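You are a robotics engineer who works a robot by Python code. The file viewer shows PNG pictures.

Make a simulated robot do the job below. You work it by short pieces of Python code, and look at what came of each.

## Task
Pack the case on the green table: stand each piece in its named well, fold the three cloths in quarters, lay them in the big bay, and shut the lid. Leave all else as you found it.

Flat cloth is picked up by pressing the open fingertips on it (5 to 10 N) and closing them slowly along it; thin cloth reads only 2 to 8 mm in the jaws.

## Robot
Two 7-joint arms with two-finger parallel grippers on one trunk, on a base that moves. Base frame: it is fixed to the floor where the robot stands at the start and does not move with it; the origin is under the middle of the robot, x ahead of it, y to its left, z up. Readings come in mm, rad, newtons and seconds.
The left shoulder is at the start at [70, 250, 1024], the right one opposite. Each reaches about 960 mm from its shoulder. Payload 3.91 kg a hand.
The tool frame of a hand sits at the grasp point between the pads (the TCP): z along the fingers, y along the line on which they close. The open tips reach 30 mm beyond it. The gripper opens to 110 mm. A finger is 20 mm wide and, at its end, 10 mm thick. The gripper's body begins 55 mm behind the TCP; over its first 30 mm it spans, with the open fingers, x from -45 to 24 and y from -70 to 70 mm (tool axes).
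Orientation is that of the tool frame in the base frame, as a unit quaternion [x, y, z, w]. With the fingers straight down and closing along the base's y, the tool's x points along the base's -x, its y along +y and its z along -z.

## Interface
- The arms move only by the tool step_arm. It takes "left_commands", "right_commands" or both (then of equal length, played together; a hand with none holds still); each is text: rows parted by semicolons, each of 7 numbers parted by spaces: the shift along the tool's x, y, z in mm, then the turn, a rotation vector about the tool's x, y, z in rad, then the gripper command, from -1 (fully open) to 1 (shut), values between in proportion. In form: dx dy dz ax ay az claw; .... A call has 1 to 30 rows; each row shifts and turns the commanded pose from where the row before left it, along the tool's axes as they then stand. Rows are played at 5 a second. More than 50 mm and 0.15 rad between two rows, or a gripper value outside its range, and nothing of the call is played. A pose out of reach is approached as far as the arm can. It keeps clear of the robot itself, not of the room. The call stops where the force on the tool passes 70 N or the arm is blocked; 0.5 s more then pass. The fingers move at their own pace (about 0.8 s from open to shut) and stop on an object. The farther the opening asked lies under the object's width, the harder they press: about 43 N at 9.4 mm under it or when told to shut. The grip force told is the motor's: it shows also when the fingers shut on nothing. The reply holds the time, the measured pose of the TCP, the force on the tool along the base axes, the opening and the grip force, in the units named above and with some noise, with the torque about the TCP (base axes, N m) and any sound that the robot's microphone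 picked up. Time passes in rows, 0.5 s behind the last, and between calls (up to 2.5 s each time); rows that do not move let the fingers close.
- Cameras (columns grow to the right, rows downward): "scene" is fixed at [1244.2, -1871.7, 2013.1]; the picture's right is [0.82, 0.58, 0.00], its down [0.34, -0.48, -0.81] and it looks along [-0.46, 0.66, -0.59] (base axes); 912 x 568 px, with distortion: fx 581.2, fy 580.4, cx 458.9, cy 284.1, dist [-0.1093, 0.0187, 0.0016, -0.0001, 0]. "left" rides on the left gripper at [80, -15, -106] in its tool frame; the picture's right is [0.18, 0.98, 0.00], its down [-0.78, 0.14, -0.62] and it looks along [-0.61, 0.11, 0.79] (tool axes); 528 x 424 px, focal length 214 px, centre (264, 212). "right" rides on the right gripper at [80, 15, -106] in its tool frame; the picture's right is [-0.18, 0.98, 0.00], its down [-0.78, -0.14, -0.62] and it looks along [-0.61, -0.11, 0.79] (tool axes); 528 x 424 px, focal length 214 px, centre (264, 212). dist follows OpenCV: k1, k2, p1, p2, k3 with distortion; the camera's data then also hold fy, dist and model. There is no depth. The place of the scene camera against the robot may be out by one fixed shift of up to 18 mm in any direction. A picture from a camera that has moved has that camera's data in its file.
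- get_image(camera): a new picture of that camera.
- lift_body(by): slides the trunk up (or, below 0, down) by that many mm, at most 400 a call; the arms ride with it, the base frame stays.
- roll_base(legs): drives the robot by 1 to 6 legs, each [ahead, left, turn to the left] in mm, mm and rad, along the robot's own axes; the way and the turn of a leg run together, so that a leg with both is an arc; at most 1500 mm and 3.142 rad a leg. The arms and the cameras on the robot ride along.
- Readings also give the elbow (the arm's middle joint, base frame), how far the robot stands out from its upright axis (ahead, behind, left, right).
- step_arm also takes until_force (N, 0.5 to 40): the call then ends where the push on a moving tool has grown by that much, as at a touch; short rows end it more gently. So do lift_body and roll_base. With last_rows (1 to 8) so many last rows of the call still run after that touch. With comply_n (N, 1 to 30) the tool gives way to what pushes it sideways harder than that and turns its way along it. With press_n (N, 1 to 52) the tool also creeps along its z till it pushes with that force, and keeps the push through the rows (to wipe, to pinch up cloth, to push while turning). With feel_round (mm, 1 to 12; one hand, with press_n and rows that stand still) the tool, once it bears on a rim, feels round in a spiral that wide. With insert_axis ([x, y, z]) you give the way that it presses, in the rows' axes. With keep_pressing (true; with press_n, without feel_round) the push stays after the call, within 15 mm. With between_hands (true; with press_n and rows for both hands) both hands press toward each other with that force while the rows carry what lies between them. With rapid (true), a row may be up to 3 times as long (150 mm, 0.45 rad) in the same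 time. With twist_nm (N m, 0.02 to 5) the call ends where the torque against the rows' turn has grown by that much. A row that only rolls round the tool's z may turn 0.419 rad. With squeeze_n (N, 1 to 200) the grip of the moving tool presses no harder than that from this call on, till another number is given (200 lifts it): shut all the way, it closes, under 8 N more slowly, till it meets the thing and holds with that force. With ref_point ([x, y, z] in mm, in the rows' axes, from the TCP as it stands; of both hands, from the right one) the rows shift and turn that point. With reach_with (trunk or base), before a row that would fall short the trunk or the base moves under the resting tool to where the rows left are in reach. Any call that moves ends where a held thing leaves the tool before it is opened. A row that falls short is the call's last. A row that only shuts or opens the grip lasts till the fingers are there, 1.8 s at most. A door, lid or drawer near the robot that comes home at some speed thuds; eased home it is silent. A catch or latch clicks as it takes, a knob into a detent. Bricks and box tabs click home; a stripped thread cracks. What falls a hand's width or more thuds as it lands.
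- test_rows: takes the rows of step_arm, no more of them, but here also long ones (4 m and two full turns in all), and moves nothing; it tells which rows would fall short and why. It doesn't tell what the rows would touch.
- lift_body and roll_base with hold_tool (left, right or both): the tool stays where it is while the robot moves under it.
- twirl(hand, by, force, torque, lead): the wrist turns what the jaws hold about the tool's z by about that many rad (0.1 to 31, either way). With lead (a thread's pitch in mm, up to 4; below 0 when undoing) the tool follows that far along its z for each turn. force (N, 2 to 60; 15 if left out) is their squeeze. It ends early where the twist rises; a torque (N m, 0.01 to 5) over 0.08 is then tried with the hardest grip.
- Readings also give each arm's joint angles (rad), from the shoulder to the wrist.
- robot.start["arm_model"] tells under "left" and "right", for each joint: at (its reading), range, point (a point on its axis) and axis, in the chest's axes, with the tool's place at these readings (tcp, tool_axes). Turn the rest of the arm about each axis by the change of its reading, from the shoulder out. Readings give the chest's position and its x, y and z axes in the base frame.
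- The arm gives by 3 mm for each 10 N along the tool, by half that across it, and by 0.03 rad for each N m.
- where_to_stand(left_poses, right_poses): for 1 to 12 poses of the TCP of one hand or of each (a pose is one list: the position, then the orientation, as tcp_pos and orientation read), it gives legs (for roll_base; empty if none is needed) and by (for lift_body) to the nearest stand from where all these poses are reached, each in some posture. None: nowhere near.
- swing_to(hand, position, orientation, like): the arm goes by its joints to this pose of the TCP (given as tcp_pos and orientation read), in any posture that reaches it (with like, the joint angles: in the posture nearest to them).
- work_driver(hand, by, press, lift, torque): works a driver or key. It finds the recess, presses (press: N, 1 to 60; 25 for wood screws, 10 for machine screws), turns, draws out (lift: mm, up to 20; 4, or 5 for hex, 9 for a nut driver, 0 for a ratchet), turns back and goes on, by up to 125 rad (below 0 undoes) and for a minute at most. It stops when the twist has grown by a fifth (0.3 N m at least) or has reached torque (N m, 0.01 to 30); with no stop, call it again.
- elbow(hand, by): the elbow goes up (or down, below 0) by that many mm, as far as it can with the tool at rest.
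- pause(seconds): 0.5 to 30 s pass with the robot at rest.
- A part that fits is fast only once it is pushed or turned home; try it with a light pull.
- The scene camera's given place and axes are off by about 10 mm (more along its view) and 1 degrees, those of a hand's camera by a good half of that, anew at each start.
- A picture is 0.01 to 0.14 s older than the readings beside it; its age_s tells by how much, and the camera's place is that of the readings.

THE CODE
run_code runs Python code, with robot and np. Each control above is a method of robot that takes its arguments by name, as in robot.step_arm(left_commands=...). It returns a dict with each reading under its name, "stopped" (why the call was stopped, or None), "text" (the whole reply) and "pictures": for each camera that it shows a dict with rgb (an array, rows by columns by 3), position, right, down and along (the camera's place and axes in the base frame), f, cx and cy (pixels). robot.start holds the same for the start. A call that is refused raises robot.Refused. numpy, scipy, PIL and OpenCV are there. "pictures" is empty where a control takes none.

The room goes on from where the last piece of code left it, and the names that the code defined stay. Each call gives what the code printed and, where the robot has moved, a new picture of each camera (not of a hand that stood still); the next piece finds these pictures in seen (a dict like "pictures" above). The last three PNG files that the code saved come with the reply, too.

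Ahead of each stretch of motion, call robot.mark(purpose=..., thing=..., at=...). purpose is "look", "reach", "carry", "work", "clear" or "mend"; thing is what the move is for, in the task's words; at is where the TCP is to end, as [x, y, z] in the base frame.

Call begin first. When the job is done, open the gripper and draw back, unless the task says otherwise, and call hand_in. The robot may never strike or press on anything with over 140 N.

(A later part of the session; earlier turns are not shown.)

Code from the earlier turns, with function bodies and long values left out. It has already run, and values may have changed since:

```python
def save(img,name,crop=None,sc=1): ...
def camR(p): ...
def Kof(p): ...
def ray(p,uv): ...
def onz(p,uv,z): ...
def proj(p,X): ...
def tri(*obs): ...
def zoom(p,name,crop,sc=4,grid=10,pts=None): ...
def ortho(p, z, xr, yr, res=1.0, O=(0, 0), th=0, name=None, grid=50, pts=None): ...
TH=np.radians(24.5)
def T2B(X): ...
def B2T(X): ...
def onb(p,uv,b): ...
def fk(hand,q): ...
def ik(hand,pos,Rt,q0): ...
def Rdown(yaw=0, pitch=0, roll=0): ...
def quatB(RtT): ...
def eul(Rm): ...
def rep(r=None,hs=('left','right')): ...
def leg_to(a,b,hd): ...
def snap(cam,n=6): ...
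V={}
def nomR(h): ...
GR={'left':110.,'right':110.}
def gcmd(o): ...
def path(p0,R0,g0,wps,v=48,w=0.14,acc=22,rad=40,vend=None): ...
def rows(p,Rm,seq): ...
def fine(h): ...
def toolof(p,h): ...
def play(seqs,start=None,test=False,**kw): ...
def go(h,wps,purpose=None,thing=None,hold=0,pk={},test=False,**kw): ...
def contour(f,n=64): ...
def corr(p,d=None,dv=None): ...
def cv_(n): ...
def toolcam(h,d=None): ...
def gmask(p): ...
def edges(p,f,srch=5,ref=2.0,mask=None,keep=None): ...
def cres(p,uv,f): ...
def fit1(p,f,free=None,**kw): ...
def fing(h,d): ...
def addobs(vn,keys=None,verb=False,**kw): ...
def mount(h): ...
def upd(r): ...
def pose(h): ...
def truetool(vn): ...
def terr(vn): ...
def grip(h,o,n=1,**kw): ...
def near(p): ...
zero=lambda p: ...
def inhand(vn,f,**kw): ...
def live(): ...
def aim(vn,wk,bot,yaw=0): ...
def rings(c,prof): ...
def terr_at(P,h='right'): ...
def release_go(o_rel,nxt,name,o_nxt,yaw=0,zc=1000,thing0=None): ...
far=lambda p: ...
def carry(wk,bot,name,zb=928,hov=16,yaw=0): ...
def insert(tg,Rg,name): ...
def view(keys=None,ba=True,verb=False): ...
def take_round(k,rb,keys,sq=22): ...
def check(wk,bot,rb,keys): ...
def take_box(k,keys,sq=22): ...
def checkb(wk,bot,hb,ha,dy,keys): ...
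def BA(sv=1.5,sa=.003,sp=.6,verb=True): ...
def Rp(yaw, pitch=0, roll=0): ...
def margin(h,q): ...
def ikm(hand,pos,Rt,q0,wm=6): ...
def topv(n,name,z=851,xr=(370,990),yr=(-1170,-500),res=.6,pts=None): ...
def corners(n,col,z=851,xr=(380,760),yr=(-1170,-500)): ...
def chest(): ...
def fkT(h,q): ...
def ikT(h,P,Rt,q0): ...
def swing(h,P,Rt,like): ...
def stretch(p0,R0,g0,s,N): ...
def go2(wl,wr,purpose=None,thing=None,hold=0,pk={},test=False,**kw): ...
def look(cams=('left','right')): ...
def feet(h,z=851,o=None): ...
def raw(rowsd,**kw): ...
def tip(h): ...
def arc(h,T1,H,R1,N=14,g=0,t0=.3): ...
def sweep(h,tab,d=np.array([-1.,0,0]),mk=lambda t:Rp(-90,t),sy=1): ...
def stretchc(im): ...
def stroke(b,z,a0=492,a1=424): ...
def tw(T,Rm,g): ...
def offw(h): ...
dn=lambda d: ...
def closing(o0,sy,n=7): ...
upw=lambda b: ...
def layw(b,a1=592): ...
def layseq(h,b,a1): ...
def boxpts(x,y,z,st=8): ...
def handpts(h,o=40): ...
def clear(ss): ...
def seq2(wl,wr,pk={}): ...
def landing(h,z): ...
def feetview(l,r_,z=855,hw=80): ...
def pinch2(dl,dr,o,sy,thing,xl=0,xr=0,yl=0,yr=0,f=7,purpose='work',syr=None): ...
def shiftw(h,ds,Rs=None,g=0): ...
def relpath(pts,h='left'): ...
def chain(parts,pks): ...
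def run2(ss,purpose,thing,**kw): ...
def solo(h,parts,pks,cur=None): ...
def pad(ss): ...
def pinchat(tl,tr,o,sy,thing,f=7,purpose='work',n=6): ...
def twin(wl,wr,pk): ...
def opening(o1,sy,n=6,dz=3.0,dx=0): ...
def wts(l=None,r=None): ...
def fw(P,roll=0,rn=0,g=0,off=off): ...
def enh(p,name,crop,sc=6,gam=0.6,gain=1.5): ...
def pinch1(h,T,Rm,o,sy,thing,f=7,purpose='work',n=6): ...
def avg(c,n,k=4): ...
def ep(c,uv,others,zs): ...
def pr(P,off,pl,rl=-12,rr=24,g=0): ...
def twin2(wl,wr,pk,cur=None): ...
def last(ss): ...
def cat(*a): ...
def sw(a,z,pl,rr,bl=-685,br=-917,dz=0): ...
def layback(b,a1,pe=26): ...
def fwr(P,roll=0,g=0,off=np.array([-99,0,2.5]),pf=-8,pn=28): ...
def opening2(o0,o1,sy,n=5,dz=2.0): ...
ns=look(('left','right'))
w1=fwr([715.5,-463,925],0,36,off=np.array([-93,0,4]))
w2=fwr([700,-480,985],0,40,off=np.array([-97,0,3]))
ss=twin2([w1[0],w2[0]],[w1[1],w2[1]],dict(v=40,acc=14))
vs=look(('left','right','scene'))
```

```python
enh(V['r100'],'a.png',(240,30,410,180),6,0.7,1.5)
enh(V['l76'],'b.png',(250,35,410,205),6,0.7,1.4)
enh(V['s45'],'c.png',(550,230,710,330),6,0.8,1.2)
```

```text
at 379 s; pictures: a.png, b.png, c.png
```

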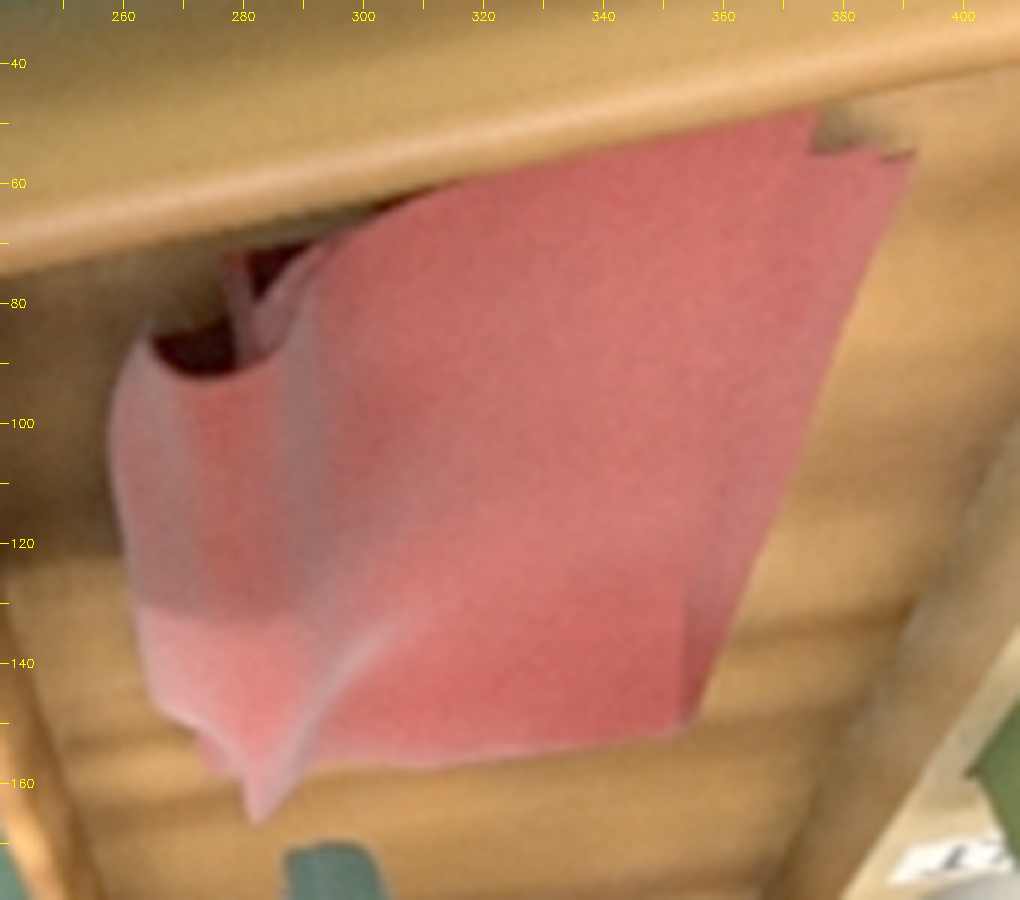

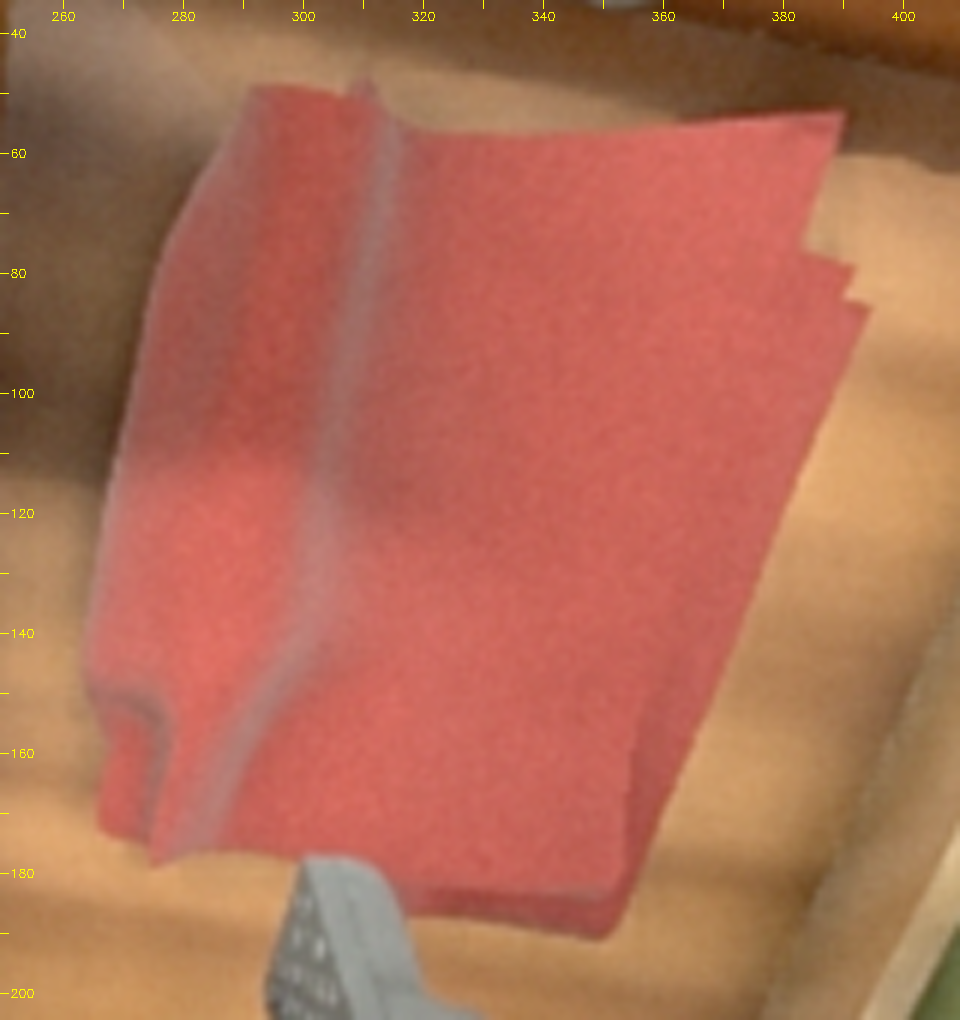

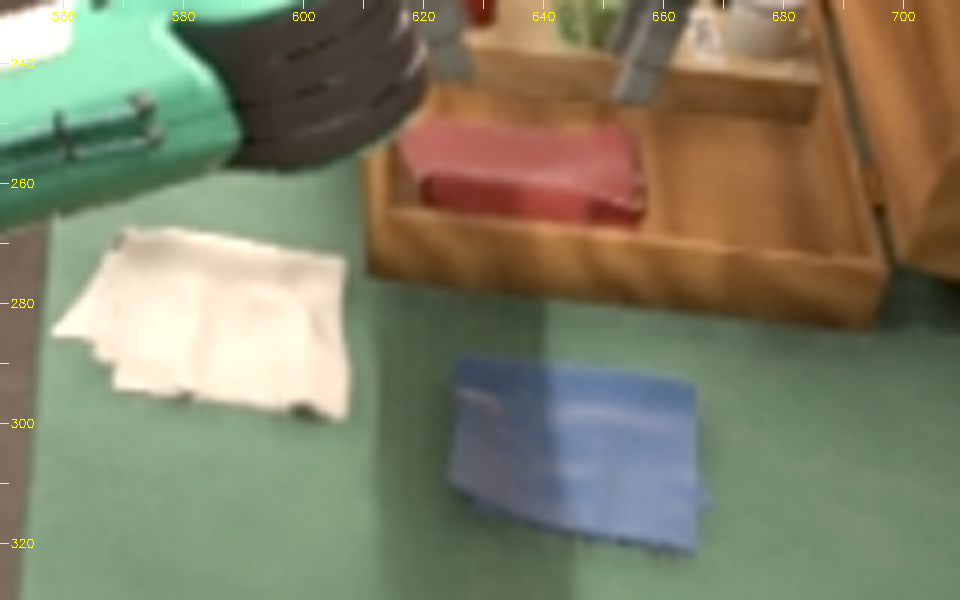

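```python
pl,pr,ps=cv_('l76'),cv_('r100'),cv_('s45')
for ul,ur in [((275,178),(283,166.5)),((291,49),(264.5,86)),((300,49),(274,92)),((395,86),(392,55)),((350,191),(354,151)),((264,148),(265,146))]:
    X,e=tri((pl,ul),(pr,ur));print(ul,ur,B2T(X),e)
enh(V['l76'],'a.png',(0,0,170,185),5,0.6,1.6)
enh(V['r100'],'b.png',(20,90,200,200),5,0.6,1.6)
enh(V['r100'],'c.png',(0,0,200,70),5,0.9,1.2)
```

```text
(275, 178) (283, 166.5) [ 730.7 -462.2  883.9] [0.3, 0.3]
(291, 49) (264.5, 86) [ 606.5 -470.   880.2] [0.7, 0.7]
(300, 49) (274, 92) [ 606.7 -462.7  890. ] [1.3, 1.3]
(395, 86) (392, 55) [ 616.  -348.8  860.2] [0.4, 0.4]
(350, 191) (354, 151) [ 738.4 -359.   871.1] [0.4, 0.4]
(264, 148) (265, 146) [ 701.4 -481.1  867.5] [1.2, 1.2]
at 379 s; pictures: a.png, b.png, c.png
```

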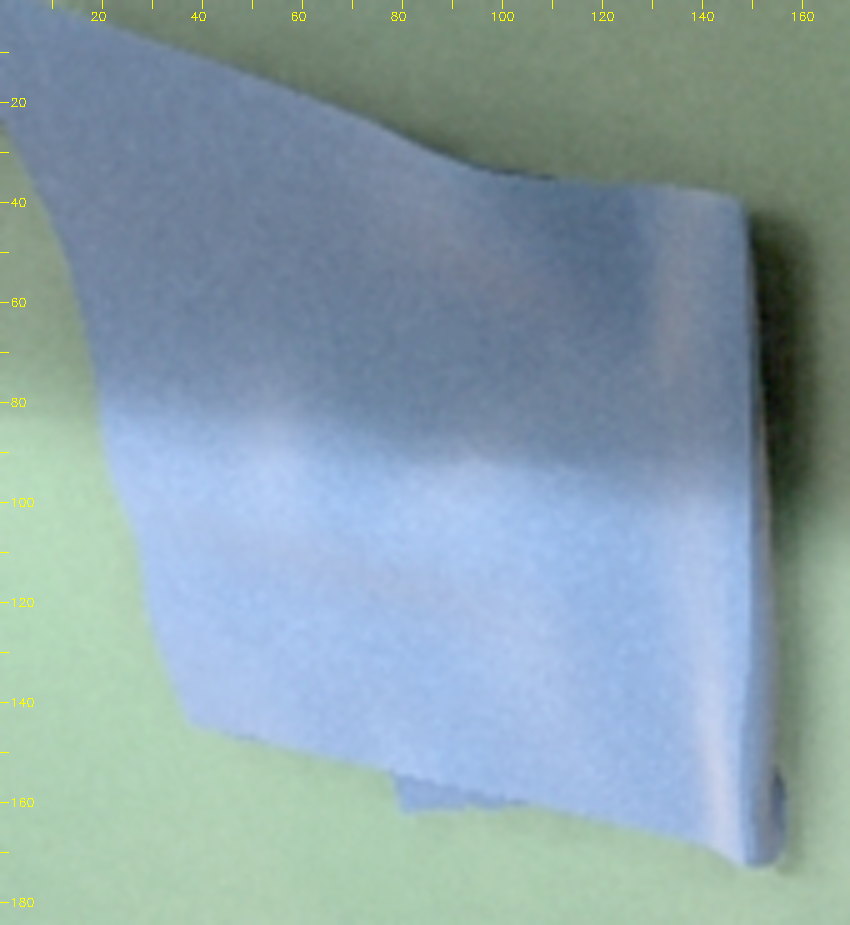

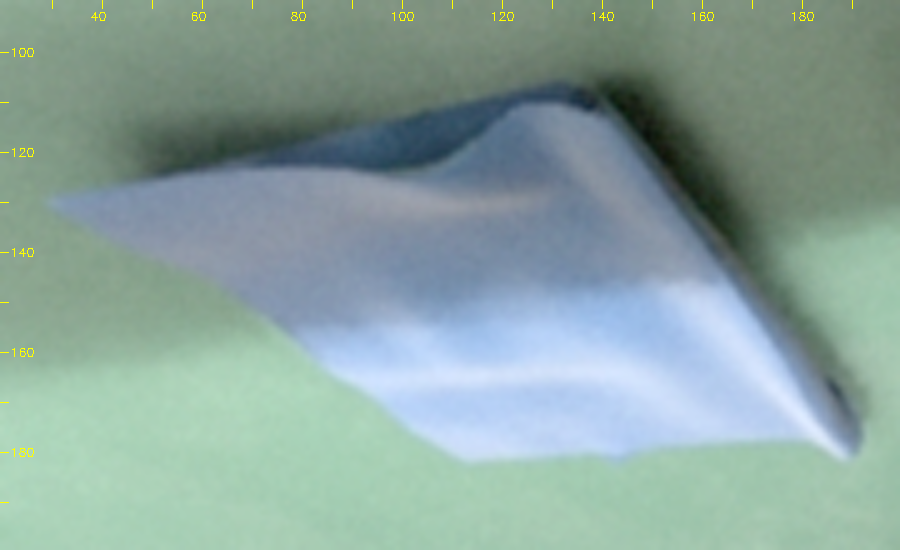

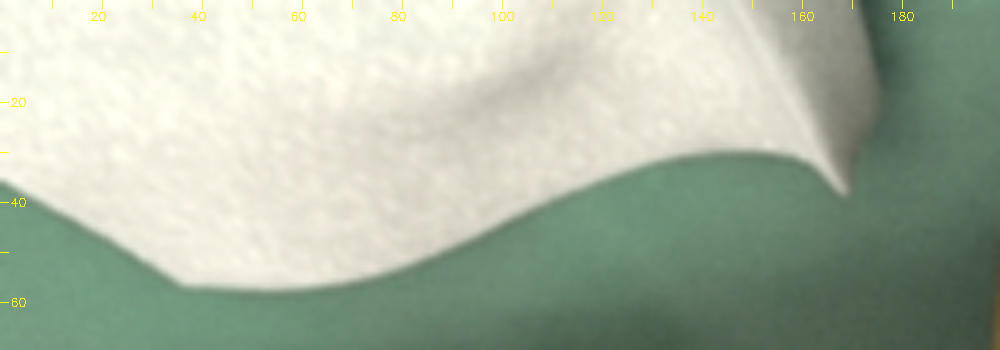

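```python
enh(V['l76'],'a.png',(370,60,528,310),4,0.8,1.3)
enh(V['r100'],'b.png',(370,20,528,220),5,0.8,1.3)
for ul,ur in [((150,172.5),(189,181)),((148,39),(138,107)),((37,144),(113,182)),((80,162),(144,182)),((135,38),(127,110)),((100,35),(105,123))]:
    X,e=tri((pl,ul),(pr,ur));print(ul,ur,B2T(X),e)
ortho(pl,862,(590,790),(-780,-570),0.25,th=TH,name='c.png',grid=20)
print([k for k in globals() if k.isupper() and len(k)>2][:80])
```

```text
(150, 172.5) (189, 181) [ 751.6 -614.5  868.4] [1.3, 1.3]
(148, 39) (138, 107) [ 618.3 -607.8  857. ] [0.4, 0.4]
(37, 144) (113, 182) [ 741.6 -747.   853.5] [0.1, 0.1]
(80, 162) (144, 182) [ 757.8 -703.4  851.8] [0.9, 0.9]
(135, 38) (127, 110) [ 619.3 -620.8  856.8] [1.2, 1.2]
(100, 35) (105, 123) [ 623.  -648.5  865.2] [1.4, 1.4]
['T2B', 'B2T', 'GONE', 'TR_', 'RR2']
at 379 s; pictures: a.png, b.png, c.png
```

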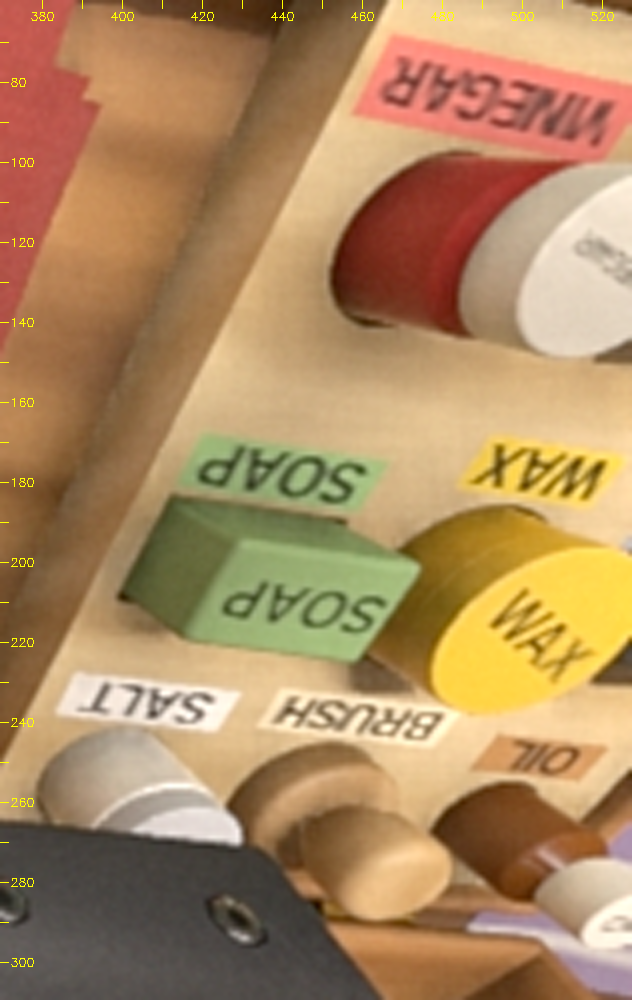

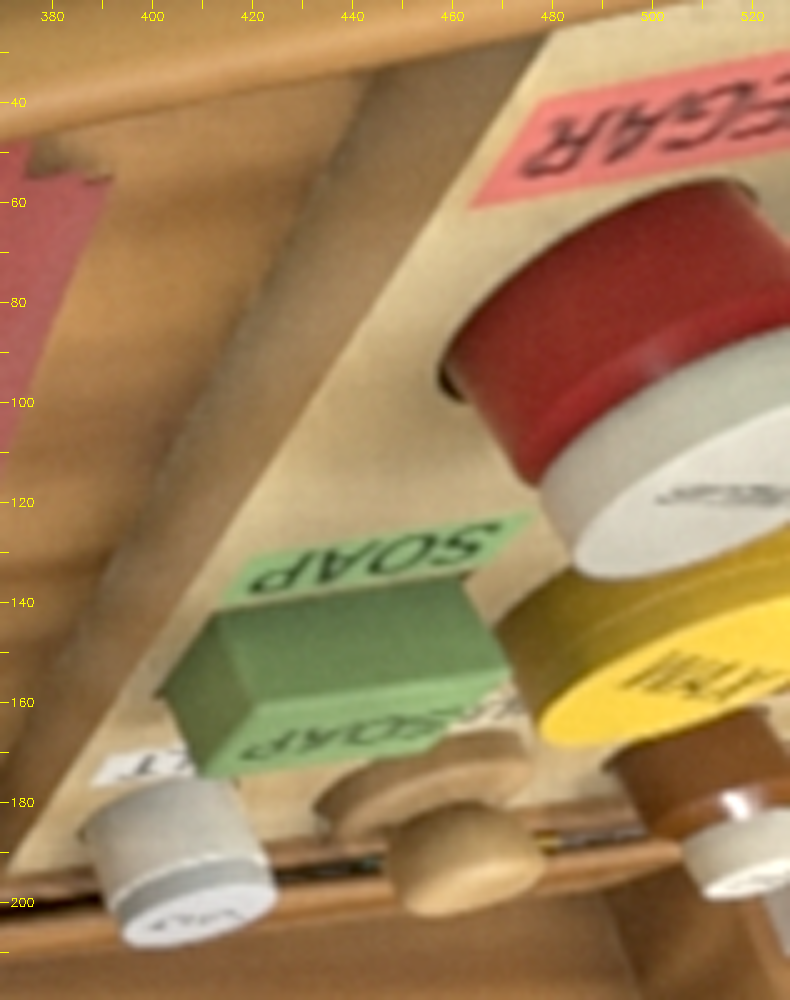

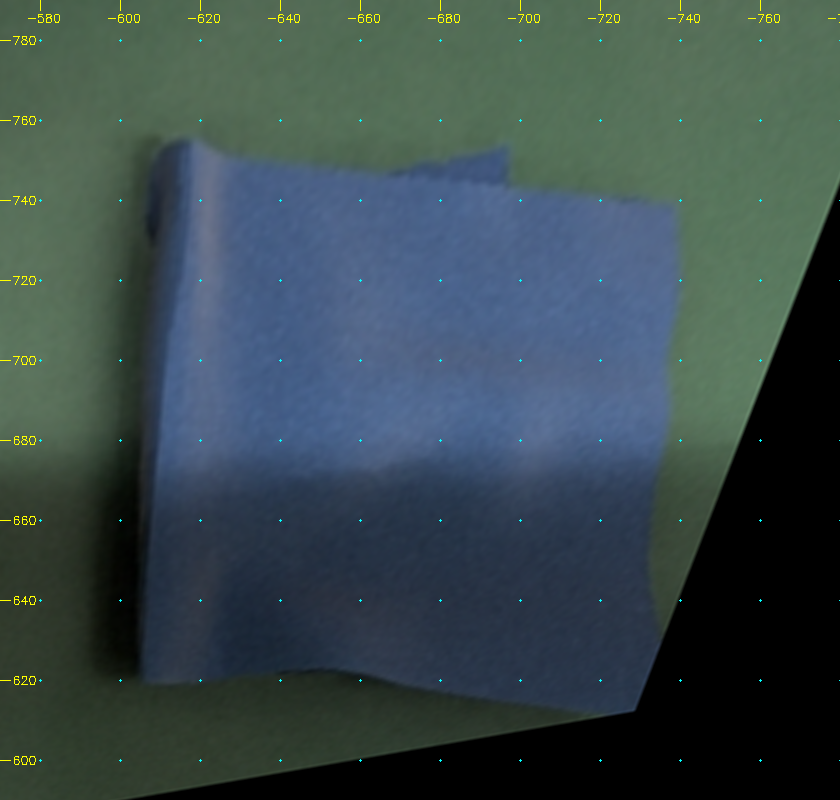

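```python
for nm,ul,ur in [('soap',(429,195),(421,160)),('soap',(474,199),(471,153)),('soap',(416,220),(412,175)),('vin top',(500,136),(485,131)),('vin label',(466,69),(477,39)),('vin lab2',(457,88),(463,61)),('block edge/salt lab',(383,238),(387,176.5))]:
    X,e=tri((pl,ul),(pr,ur));print(nm,B2T(X),e)
for z in (915,925,935): print(z,B2T(onz(pr,(394,204),z)),B2T(onz(pl,(402,266),z)))
print(B2T(onz(pr,(387,186),889)),B2T(onz(pl,(379,257),889)))
print('block edge',[B2T(onz(pl,u,889)) for u in [(465,60),(430,130),(385,215)]],[B2T(onz(pr,u,889)) for u in [(479,27),(420,118),(372,193)]])
print('floor edge',[B2T(onz(pl,u,857)) for u in [(437,66),(405,140),(375,205)]],[B2T(onz(pr,u,857)) for u in [(445,34),(400,115),(372,160)]])
```

```text
soap [ 712.3 -297.3  918.9] [0.2, 0.2]
soap [ 708.5 -246.2  921.7] [0.1, 0.1]
soap [ 744.3 -294.5  919.7] [0.7, 0.7]
vin top [ 644.1 -286.2  940.7] [0.5, 0.5]
vin label [ 595.2 -304.9  891.2] [1.0, 1.0]
vin lab2 [ 610.8 -305.   892.2] [0.8, 0.8]
block edge/salt lab [ 791.5 -300.2  891.7] [0.7, 0.7]
915 [ 853.8 -274.   915. ] [ 818.2 -271.9  915. ]
925 [ 828.4 -286.7  925. ] [ 809.9 -282.7  925. ]
935 [ 802.9 -299.3  935. ] [ 801.6 -293.5  935. ]
[ 830.1 -286.6  889. ] [ 827.3 -287.5  889. ]
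block edge [array([ 588.8, -309.8,  889. ]), array([ 650.9, -308.9,  889. ]), array([ 757.7, -310.7,  889. ])] [array([ 588.2, -306.3,  889. ]), array([ 673.7, -306.6,  889. ]), array([ 850.4, -306. ,  889. ])]
floor edge [array([ 591.1, -311.1,  857. ]), array([ 667.6, -308.1,  857. ]), array([ 759.4, -307.3,  857. ])] [array([ 609.1, -305.3,  857. ]), array([ 698.6, -307.4,  857. ]), array([ 790.5, -314.8,  857. ])]
at 379 s; pictures: none, as the robot has not moved
```

```python
PF,PN=-3,32
def fw2(P,roll=0,g=0,off=(-98,0,4)): return fwr(P,roll,g,np.array(off,float),PF,PN)
ws=[fw2([724,-592,945],-6,36,(-98,2,4)),fw2([731,-613,882],-8,36,(-98,2,4))]
ssA=twin2([w[0] for w in ws],[w[1] for w in ws],dict(v=45,acc=16))
print(clear(ssA));play(ssA,test=True)
ws2=[fw2([731,-632,860],-8,0,(-98,2,4)),fw2([740,-625,920],0,0),fw2([790,-590,1000],0,0),fw2([808,-520,990],0,0),fw2([808,-400,910],0,0),fw2([808,-377,870],0,0,(-98,0,10))]
ssB=twin2([w[0] for w in ws2],[w[1] for w in ws2],dict(v=48,acc=30),cur=last(ssA))
print(clear(ssB));play(cat(ssA,ssB),test=True)
```

```text
[25 24 22 21 21 21 21]
every row is in reach
[21 21 21 21 21 21 21 21 19 17]
every row is in reach
at 379 s; pictures: scene
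```

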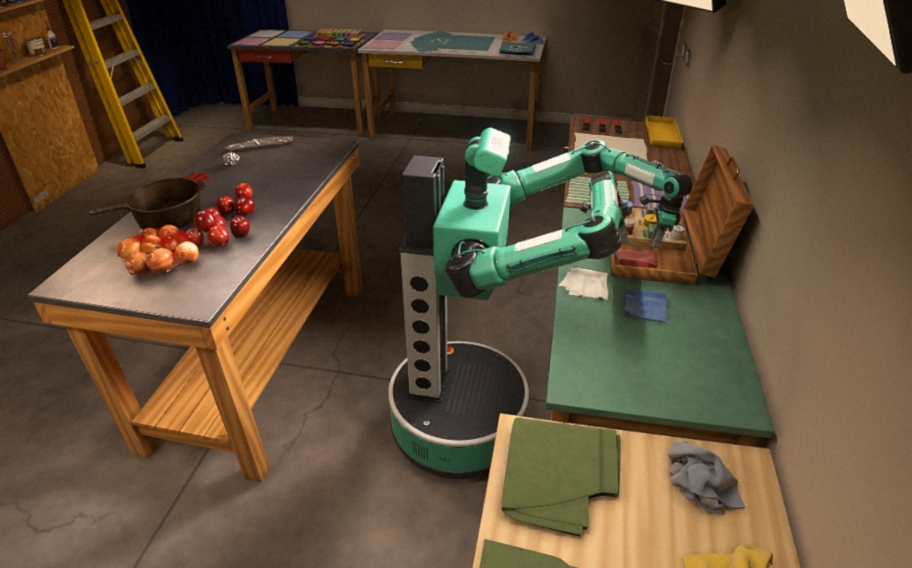

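```python
def fw2(P,roll=0,g=0,off=(-100,0,4)): return fwr(P,roll,g,np.array(off,float),PF,PN)
ws=[fw2([725,-592,945],-6,36,(-100,2,4)),fw2([732,-612,884],-8,36,(-100,2,4))]
ssA=twin2([w[0] for w in ws],[w[1] for w in ws],dict(v=45,acc=16))
print(clear(ssA))
r=run2(ssA,'reach','blue cloth')
vs=look(('left','right'));print(vs)
Ll,_=landing('left',857);Lr,_=landing('right',857)
ortho(cv_(vs[0]),860,(590,790),(-720,-540),0.25,th=TH,name='a.png',grid=20,pts=np.r_[Ll,Lr])
ortho(cv_(vs[1]),860,(590,790),(-720,-540),0.25,th=TH,name='b.png',grid=20,pts=np.r_[Ll,Lr])
```

```text
[25 24 24 22 22 22 22]
t 381.8 stopped: None
  left [ 733.4 -607.7  913.2] [-0.4 -3.2 -8.1] F [-1.4 -0.  -0.3] open 36.5 grip 0.0 q [1.79, 0.17, -1.73, 1.13, 1.94, -1.47, 0.93]
  right [ 616.1 -606.1  912.1] [ 4.6 31.8 -9.1] F [-0.3 -0.5 -0.1] open 35.7 grip 0.0 q [1.95, 0.3, -1.84, 1.93, -1.85, 1.46, -1.52]
  > left joints allow a turn about the tool's z of: [3.84, -2.443]
  > right joints allow a turn about the tool's z of: [4.712, -1.396]
['l77', 'r101']
at 382 s; pictures: scene, right, left, a.png, b.png
```

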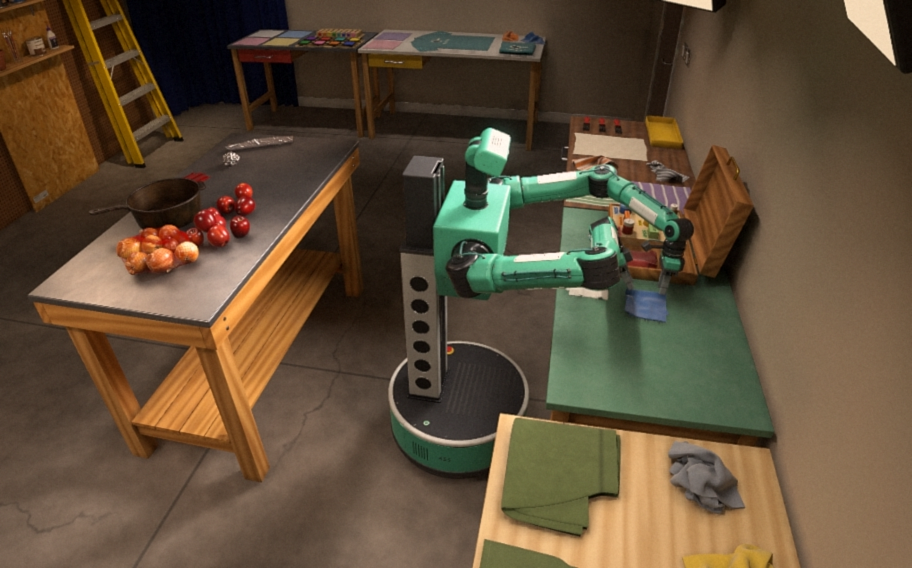

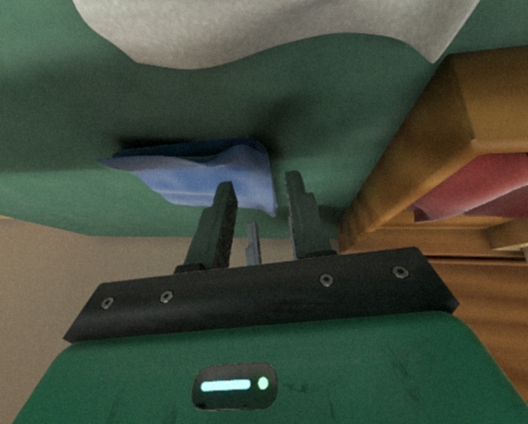

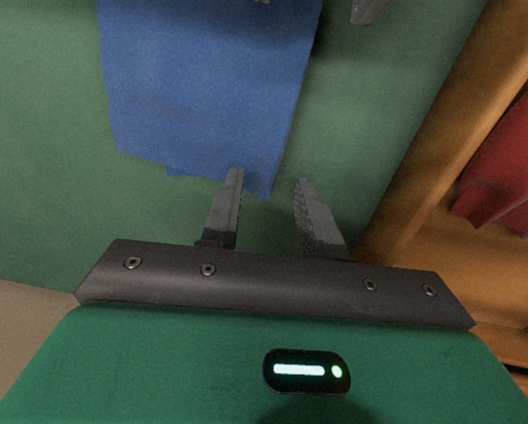

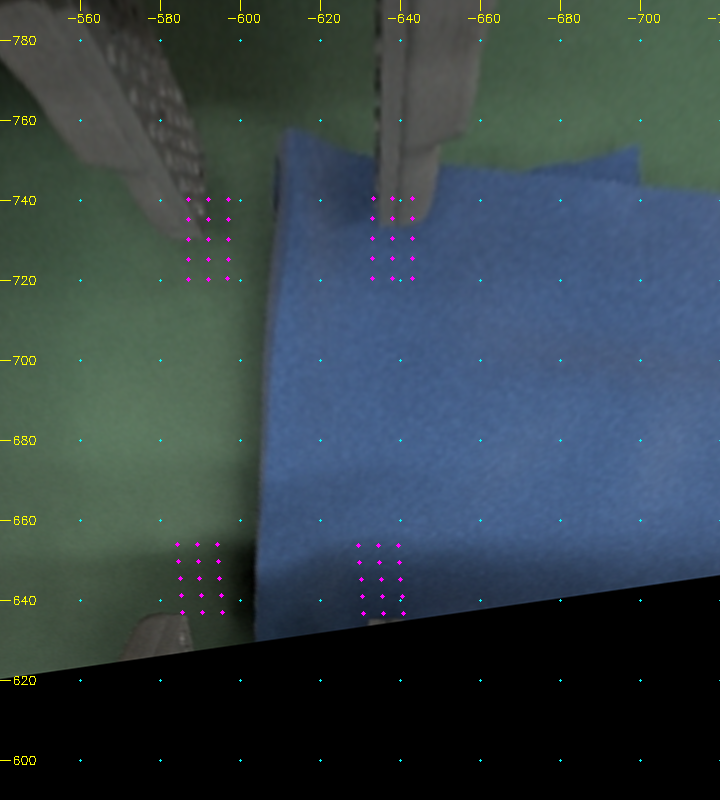

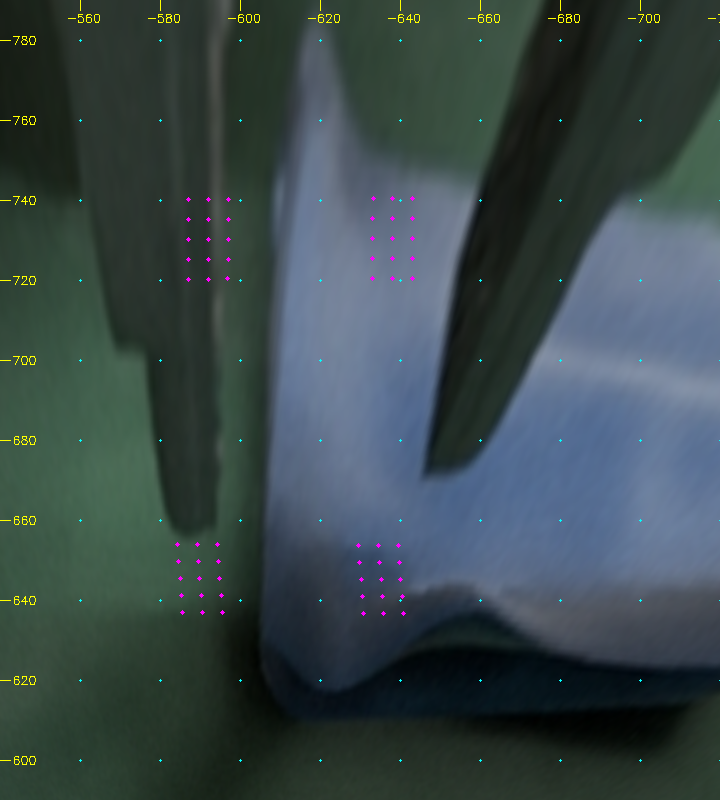

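```python
RLb,RRb=Rp(0,PF,-8),Rp(0,PN,-8)
r=pinchat(([736,-615.5,859],RLb),([636.5,-612,863],RRb),36,{'left':-18,'right':-18},'blue cloth',f=6,purpose='reach',n=6)
print(tip('left'),tip('right'))
vs=look(('left','right'));print(vs)
enh(V[vs[0]],'a.png',(130,0,400,260),3,0.6,1.6)
enh(V[vs[1]],'b.png',(130,110,370,260),4,0.6,1.6)
```

```text
t 383.4 stopped: None
  left [ 737.3 -611.2  887.3] [-0.4 -2.6 -7.7] F [-0.2  0.5  6. ] open 36.5 grip 0.1 q [1.75, 0.15, -1.74, 1.12, 1.9, -1.44, 0.93]
  right [ 621.3 -608.3  885.7] [ 4.8 31.3 -9.2] F [-4.5 -1.7  5.5] open 35.5 grip 0.1 q [1.91, 0.3, -1.87, 1.92, -1.89, 1.43, -1.52]
  > left joints allow a turn about the tool's z of: [3.84, -2.094]
  > right joints allow a turn about the tool's z of: [4.887, -1.571]
t 385.5 stopped: None
  left [ 736.7 -629.7  887.5] [-0.6 -2.7 -8.1] F [-1.   1.1  5.1] open 8.9 grip 42.4 q [1.74, 0.11, -1.72, 1.08, 1.9, -1.45, 0.93]
  right [ 624.4 -626.4  886.5] [ 5.  31.9 -9.2] F [-0.3  0.8  5.6] open 3.8 grip 36.4 q [1.91, 0.35, -1.88, 1.95, -1.91, 1.42, -1.54]
  > left joints allow a turn about the tool's z of: [3.84, -2.094]
  > right joints allow a turn about the tool's z of: [4.887, -1.571]
[ 735.2 -633.9  857.8] [ 640.4 -629.8  861.4]
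['l78', 'r102']
at 386 s; pictures: scene, right, left, a.png, b.png
```

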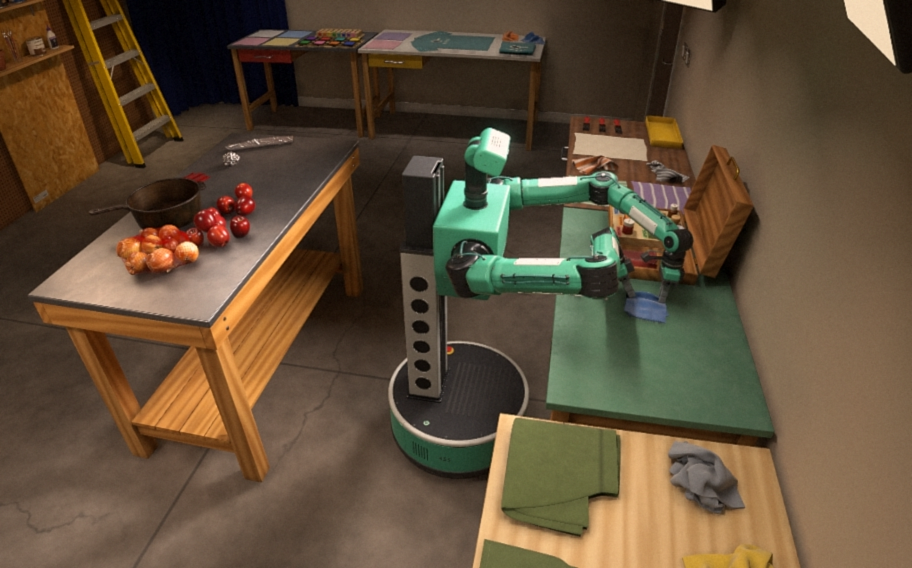

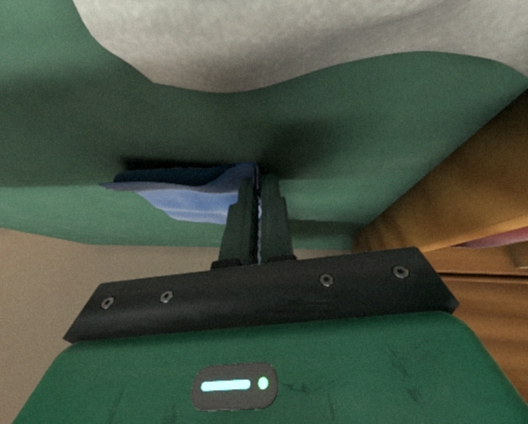

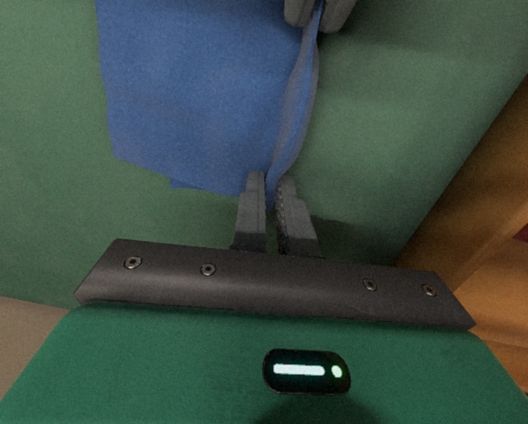

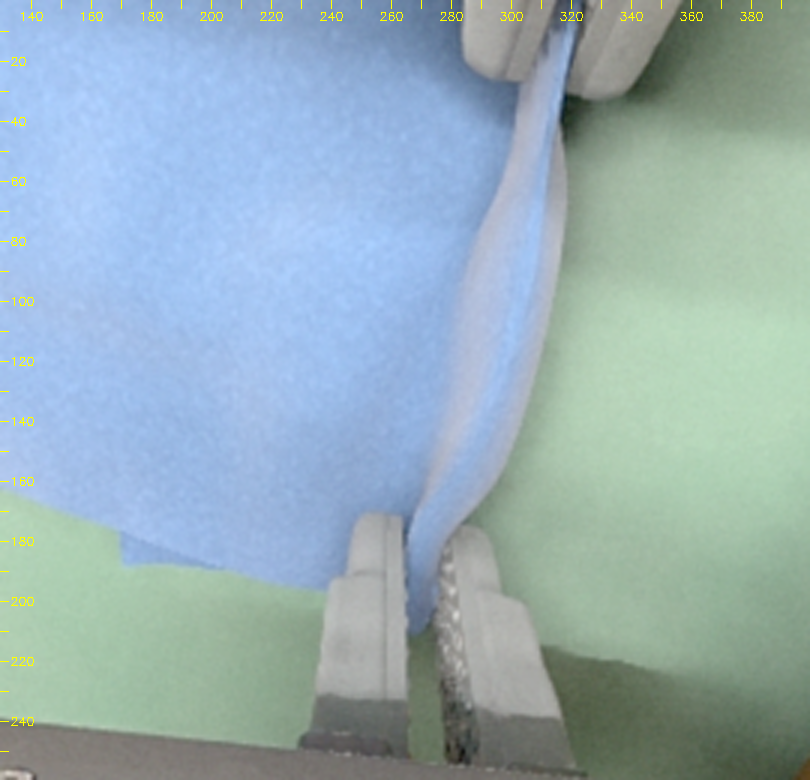

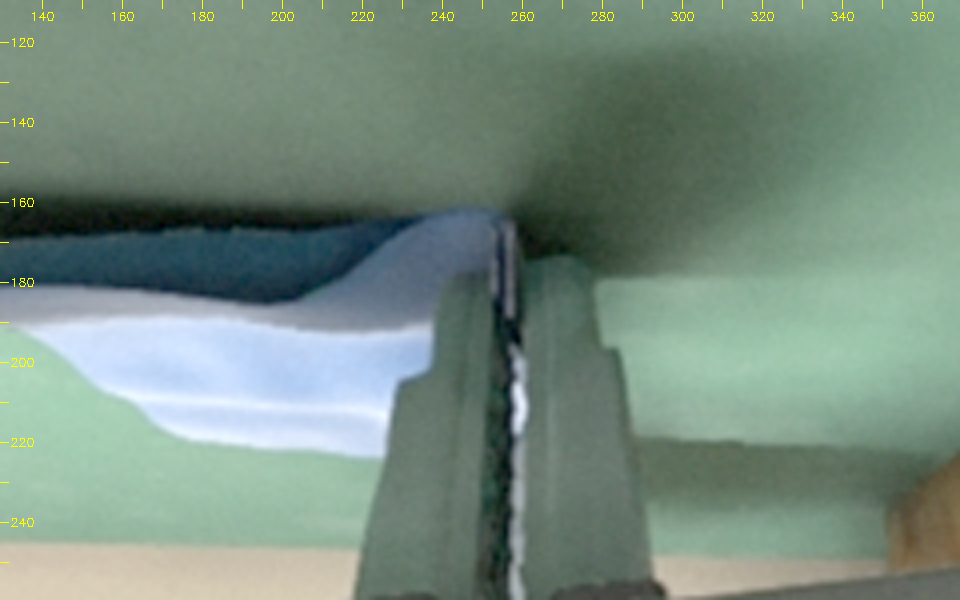

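```python
off=(-96,2,3.5)
ws=[fw2([737,-634,905],-6,0,off),fw2([755,-620,975],-2,0,off),fw2([800,-585,1000],0,0,off)]
ss=twin2([w[0] for w in ws],[w[1] for w in ws],dict(v=32,acc=12))
print(clear(ss))
r=run2(ss,'carry','blue cloth')
print(tip('left'),tip('right'))
vs=look(('left','right','scene'));print(vs)
enh(V[vs[0]],'a.png',(150,0,400,260),4,0.6,1.6)
enh(V[vs[1]],'b.png',(170,40,370,260),4,0.6,1.6)
enh(V[vs[2]],'c.png',(610,215,720,325),8,0.7,1.4)
```

```text
[18 19 19 19 19 19 19 19]
t 388.3 stopped: None
  left [ 802.3 -584.9 1027.8] [ 0.  -3.1 -0.1] F [-0.9 -0.1  0. ] open 8.4 grip 42.8 q [1.88, -0.11, -1.7, 0.47, 1.89, -1.81, 0.58]
  right [ 688.9 -583.4 1025.4] [ 0.  31.7 -0.7] F [-0.3 -0.3 -0.4] open 3.8 grip 36.8 q [2.01, 0.28, -1.7, 1.62, -1.7, 1.43, -1.78]
  > left joints allow a turn about the tool's z of: [3.491, -2.443]
  > right joints allow a turn about the tool's z of: [1.222, -1.222]
[ 800.7 -585.   997.9] [ 704.7 -583.8  999.9]
['l79', 'r103', 's46']
at 390 s; pictures: scene, right, left, a.png, b.png, c.png
```

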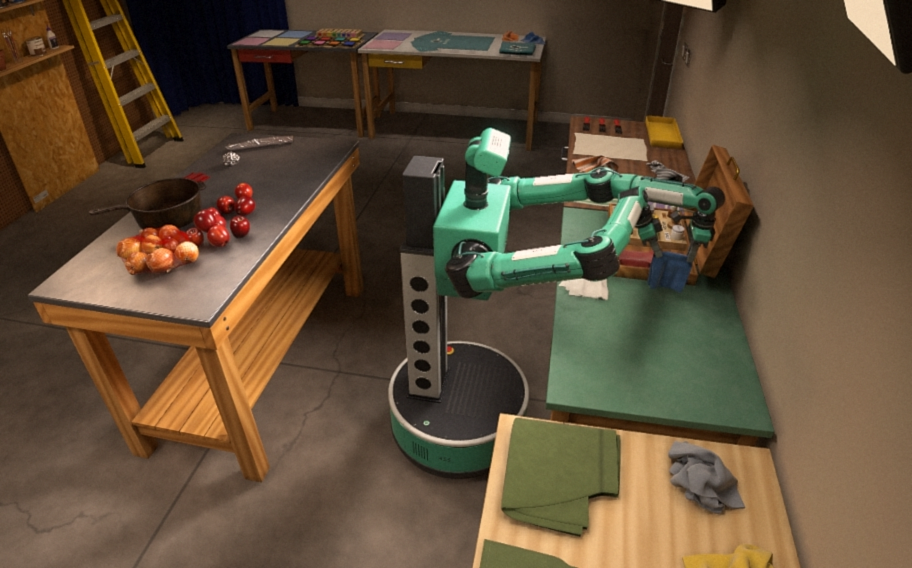

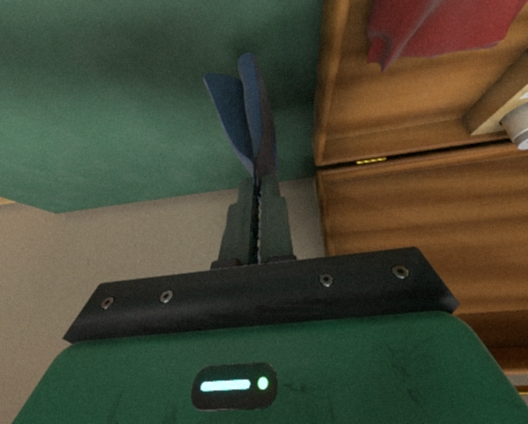

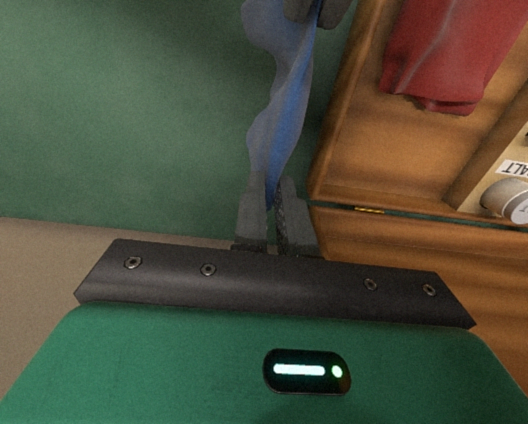

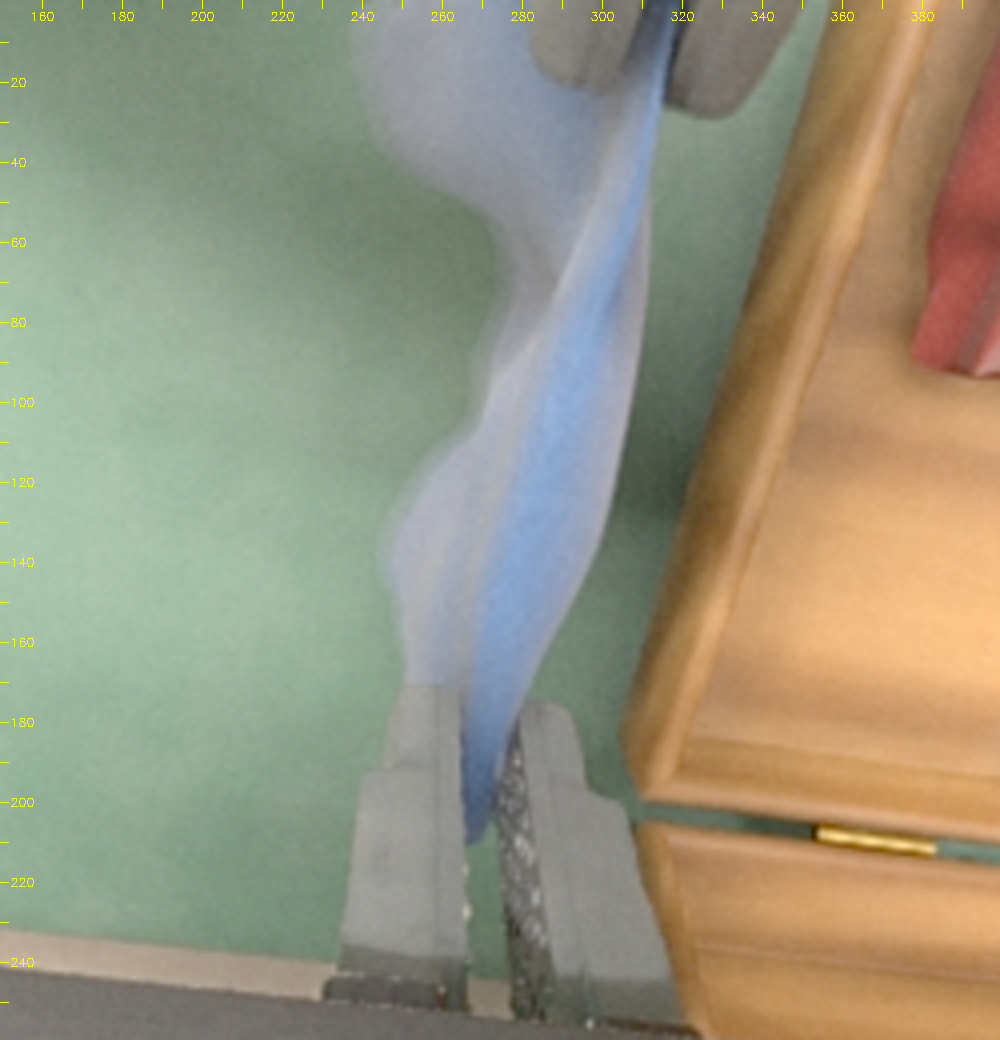

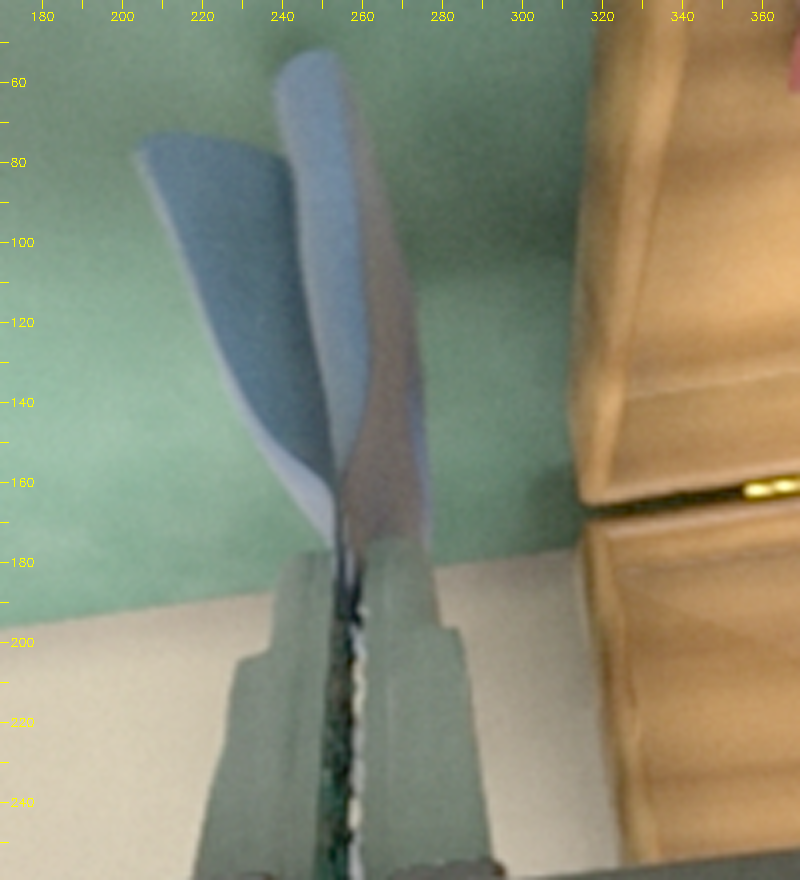

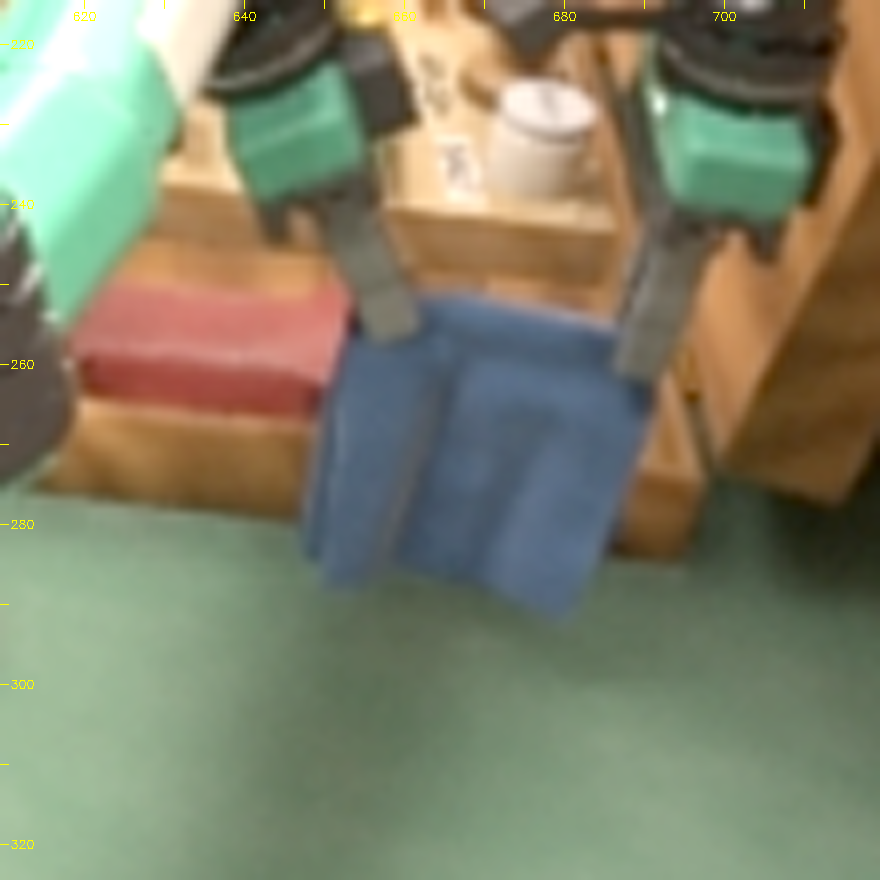

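```python
pl,pr,ps=cv_('l79'),cv_('r103'),cv_('s46')
for u,s_ in [((204,77),(650,287.5)),((250,53),(647.5,283))]:
    X,e=tri((pr,u),(ps,s_));print(B2T(X),e)
print(B2T(onb(ps,(680,291),-595)) if False else onb(ps,(680,291),-595))
ws=[fw2([806,-522,968],0,0,(-97,1,3.5)),fw2([811,-455,922],0,0,(-97,0,4)),fw2([812,-402,897],0,0,(-97,0,6)),fw2([812,-378,870],0,0,(-97,0,9))]
ss=twin2([w[0] for w in ws],[w[1] for w in ws],dict(v=17,acc=8,rad=30))
print(clear(ss),len(ss['left']));play(ss,test=True)
r=run2(ss,'carry','blue cloth')
print(tip('left'),tip('right'))
vs=look(('left','right','scene'));print(vs)
enh(V[vs[0]],'a.png',(60,0,360,230),3,0.6,1.6)
enh(V[vs[1]],'b.png',(90,100,370,260),4,0.6,1.6)
enh(V[vs[2]],'c.png',(600,195,720,305),8,0.7,1.4)
```

```text
[ 693.2 -622.7  892.9] [1.1, 1.1]
[ 690.2 -581.   880.9] [0.9, 0.9]
[ 797.2 -595.   872.8]
[19 19 20 20 20 20 20 20 20 20 19 19 19 18 17 17] 16
every row is in reach
t 393.3 stopped: None
  left [ 812.2 -375.8  900. ] [ 0.  -3.1 -0.3] F [-1.9 -0.6  1.3] open 8.4 grip 43.3 q [1.77, 0.38, -1.81, 0.93, 1.85, -1.6, 0.52]
  right [ 697.8 -375.9  906.1] [ 0.3 32.   0.1] F [ 1.  -0.5 -0.1] open 3.8 grip 36.4 q [1.82, -0.23, -1.78, 1.16, -1.8, 1.32, -1.69]
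  > left joints allow a turn about the tool's z of: [3.491, -2.443]
  > right joints allow a turn about the tool's z of: [1.745, -1.222]
[ 810.5 -375.9  870.1] [ 713.7 -375.8  880.6]
['l80', 'r104', 's47']
at 393 s; pictures: scene, right, left, a.png, b.png, c.png
```

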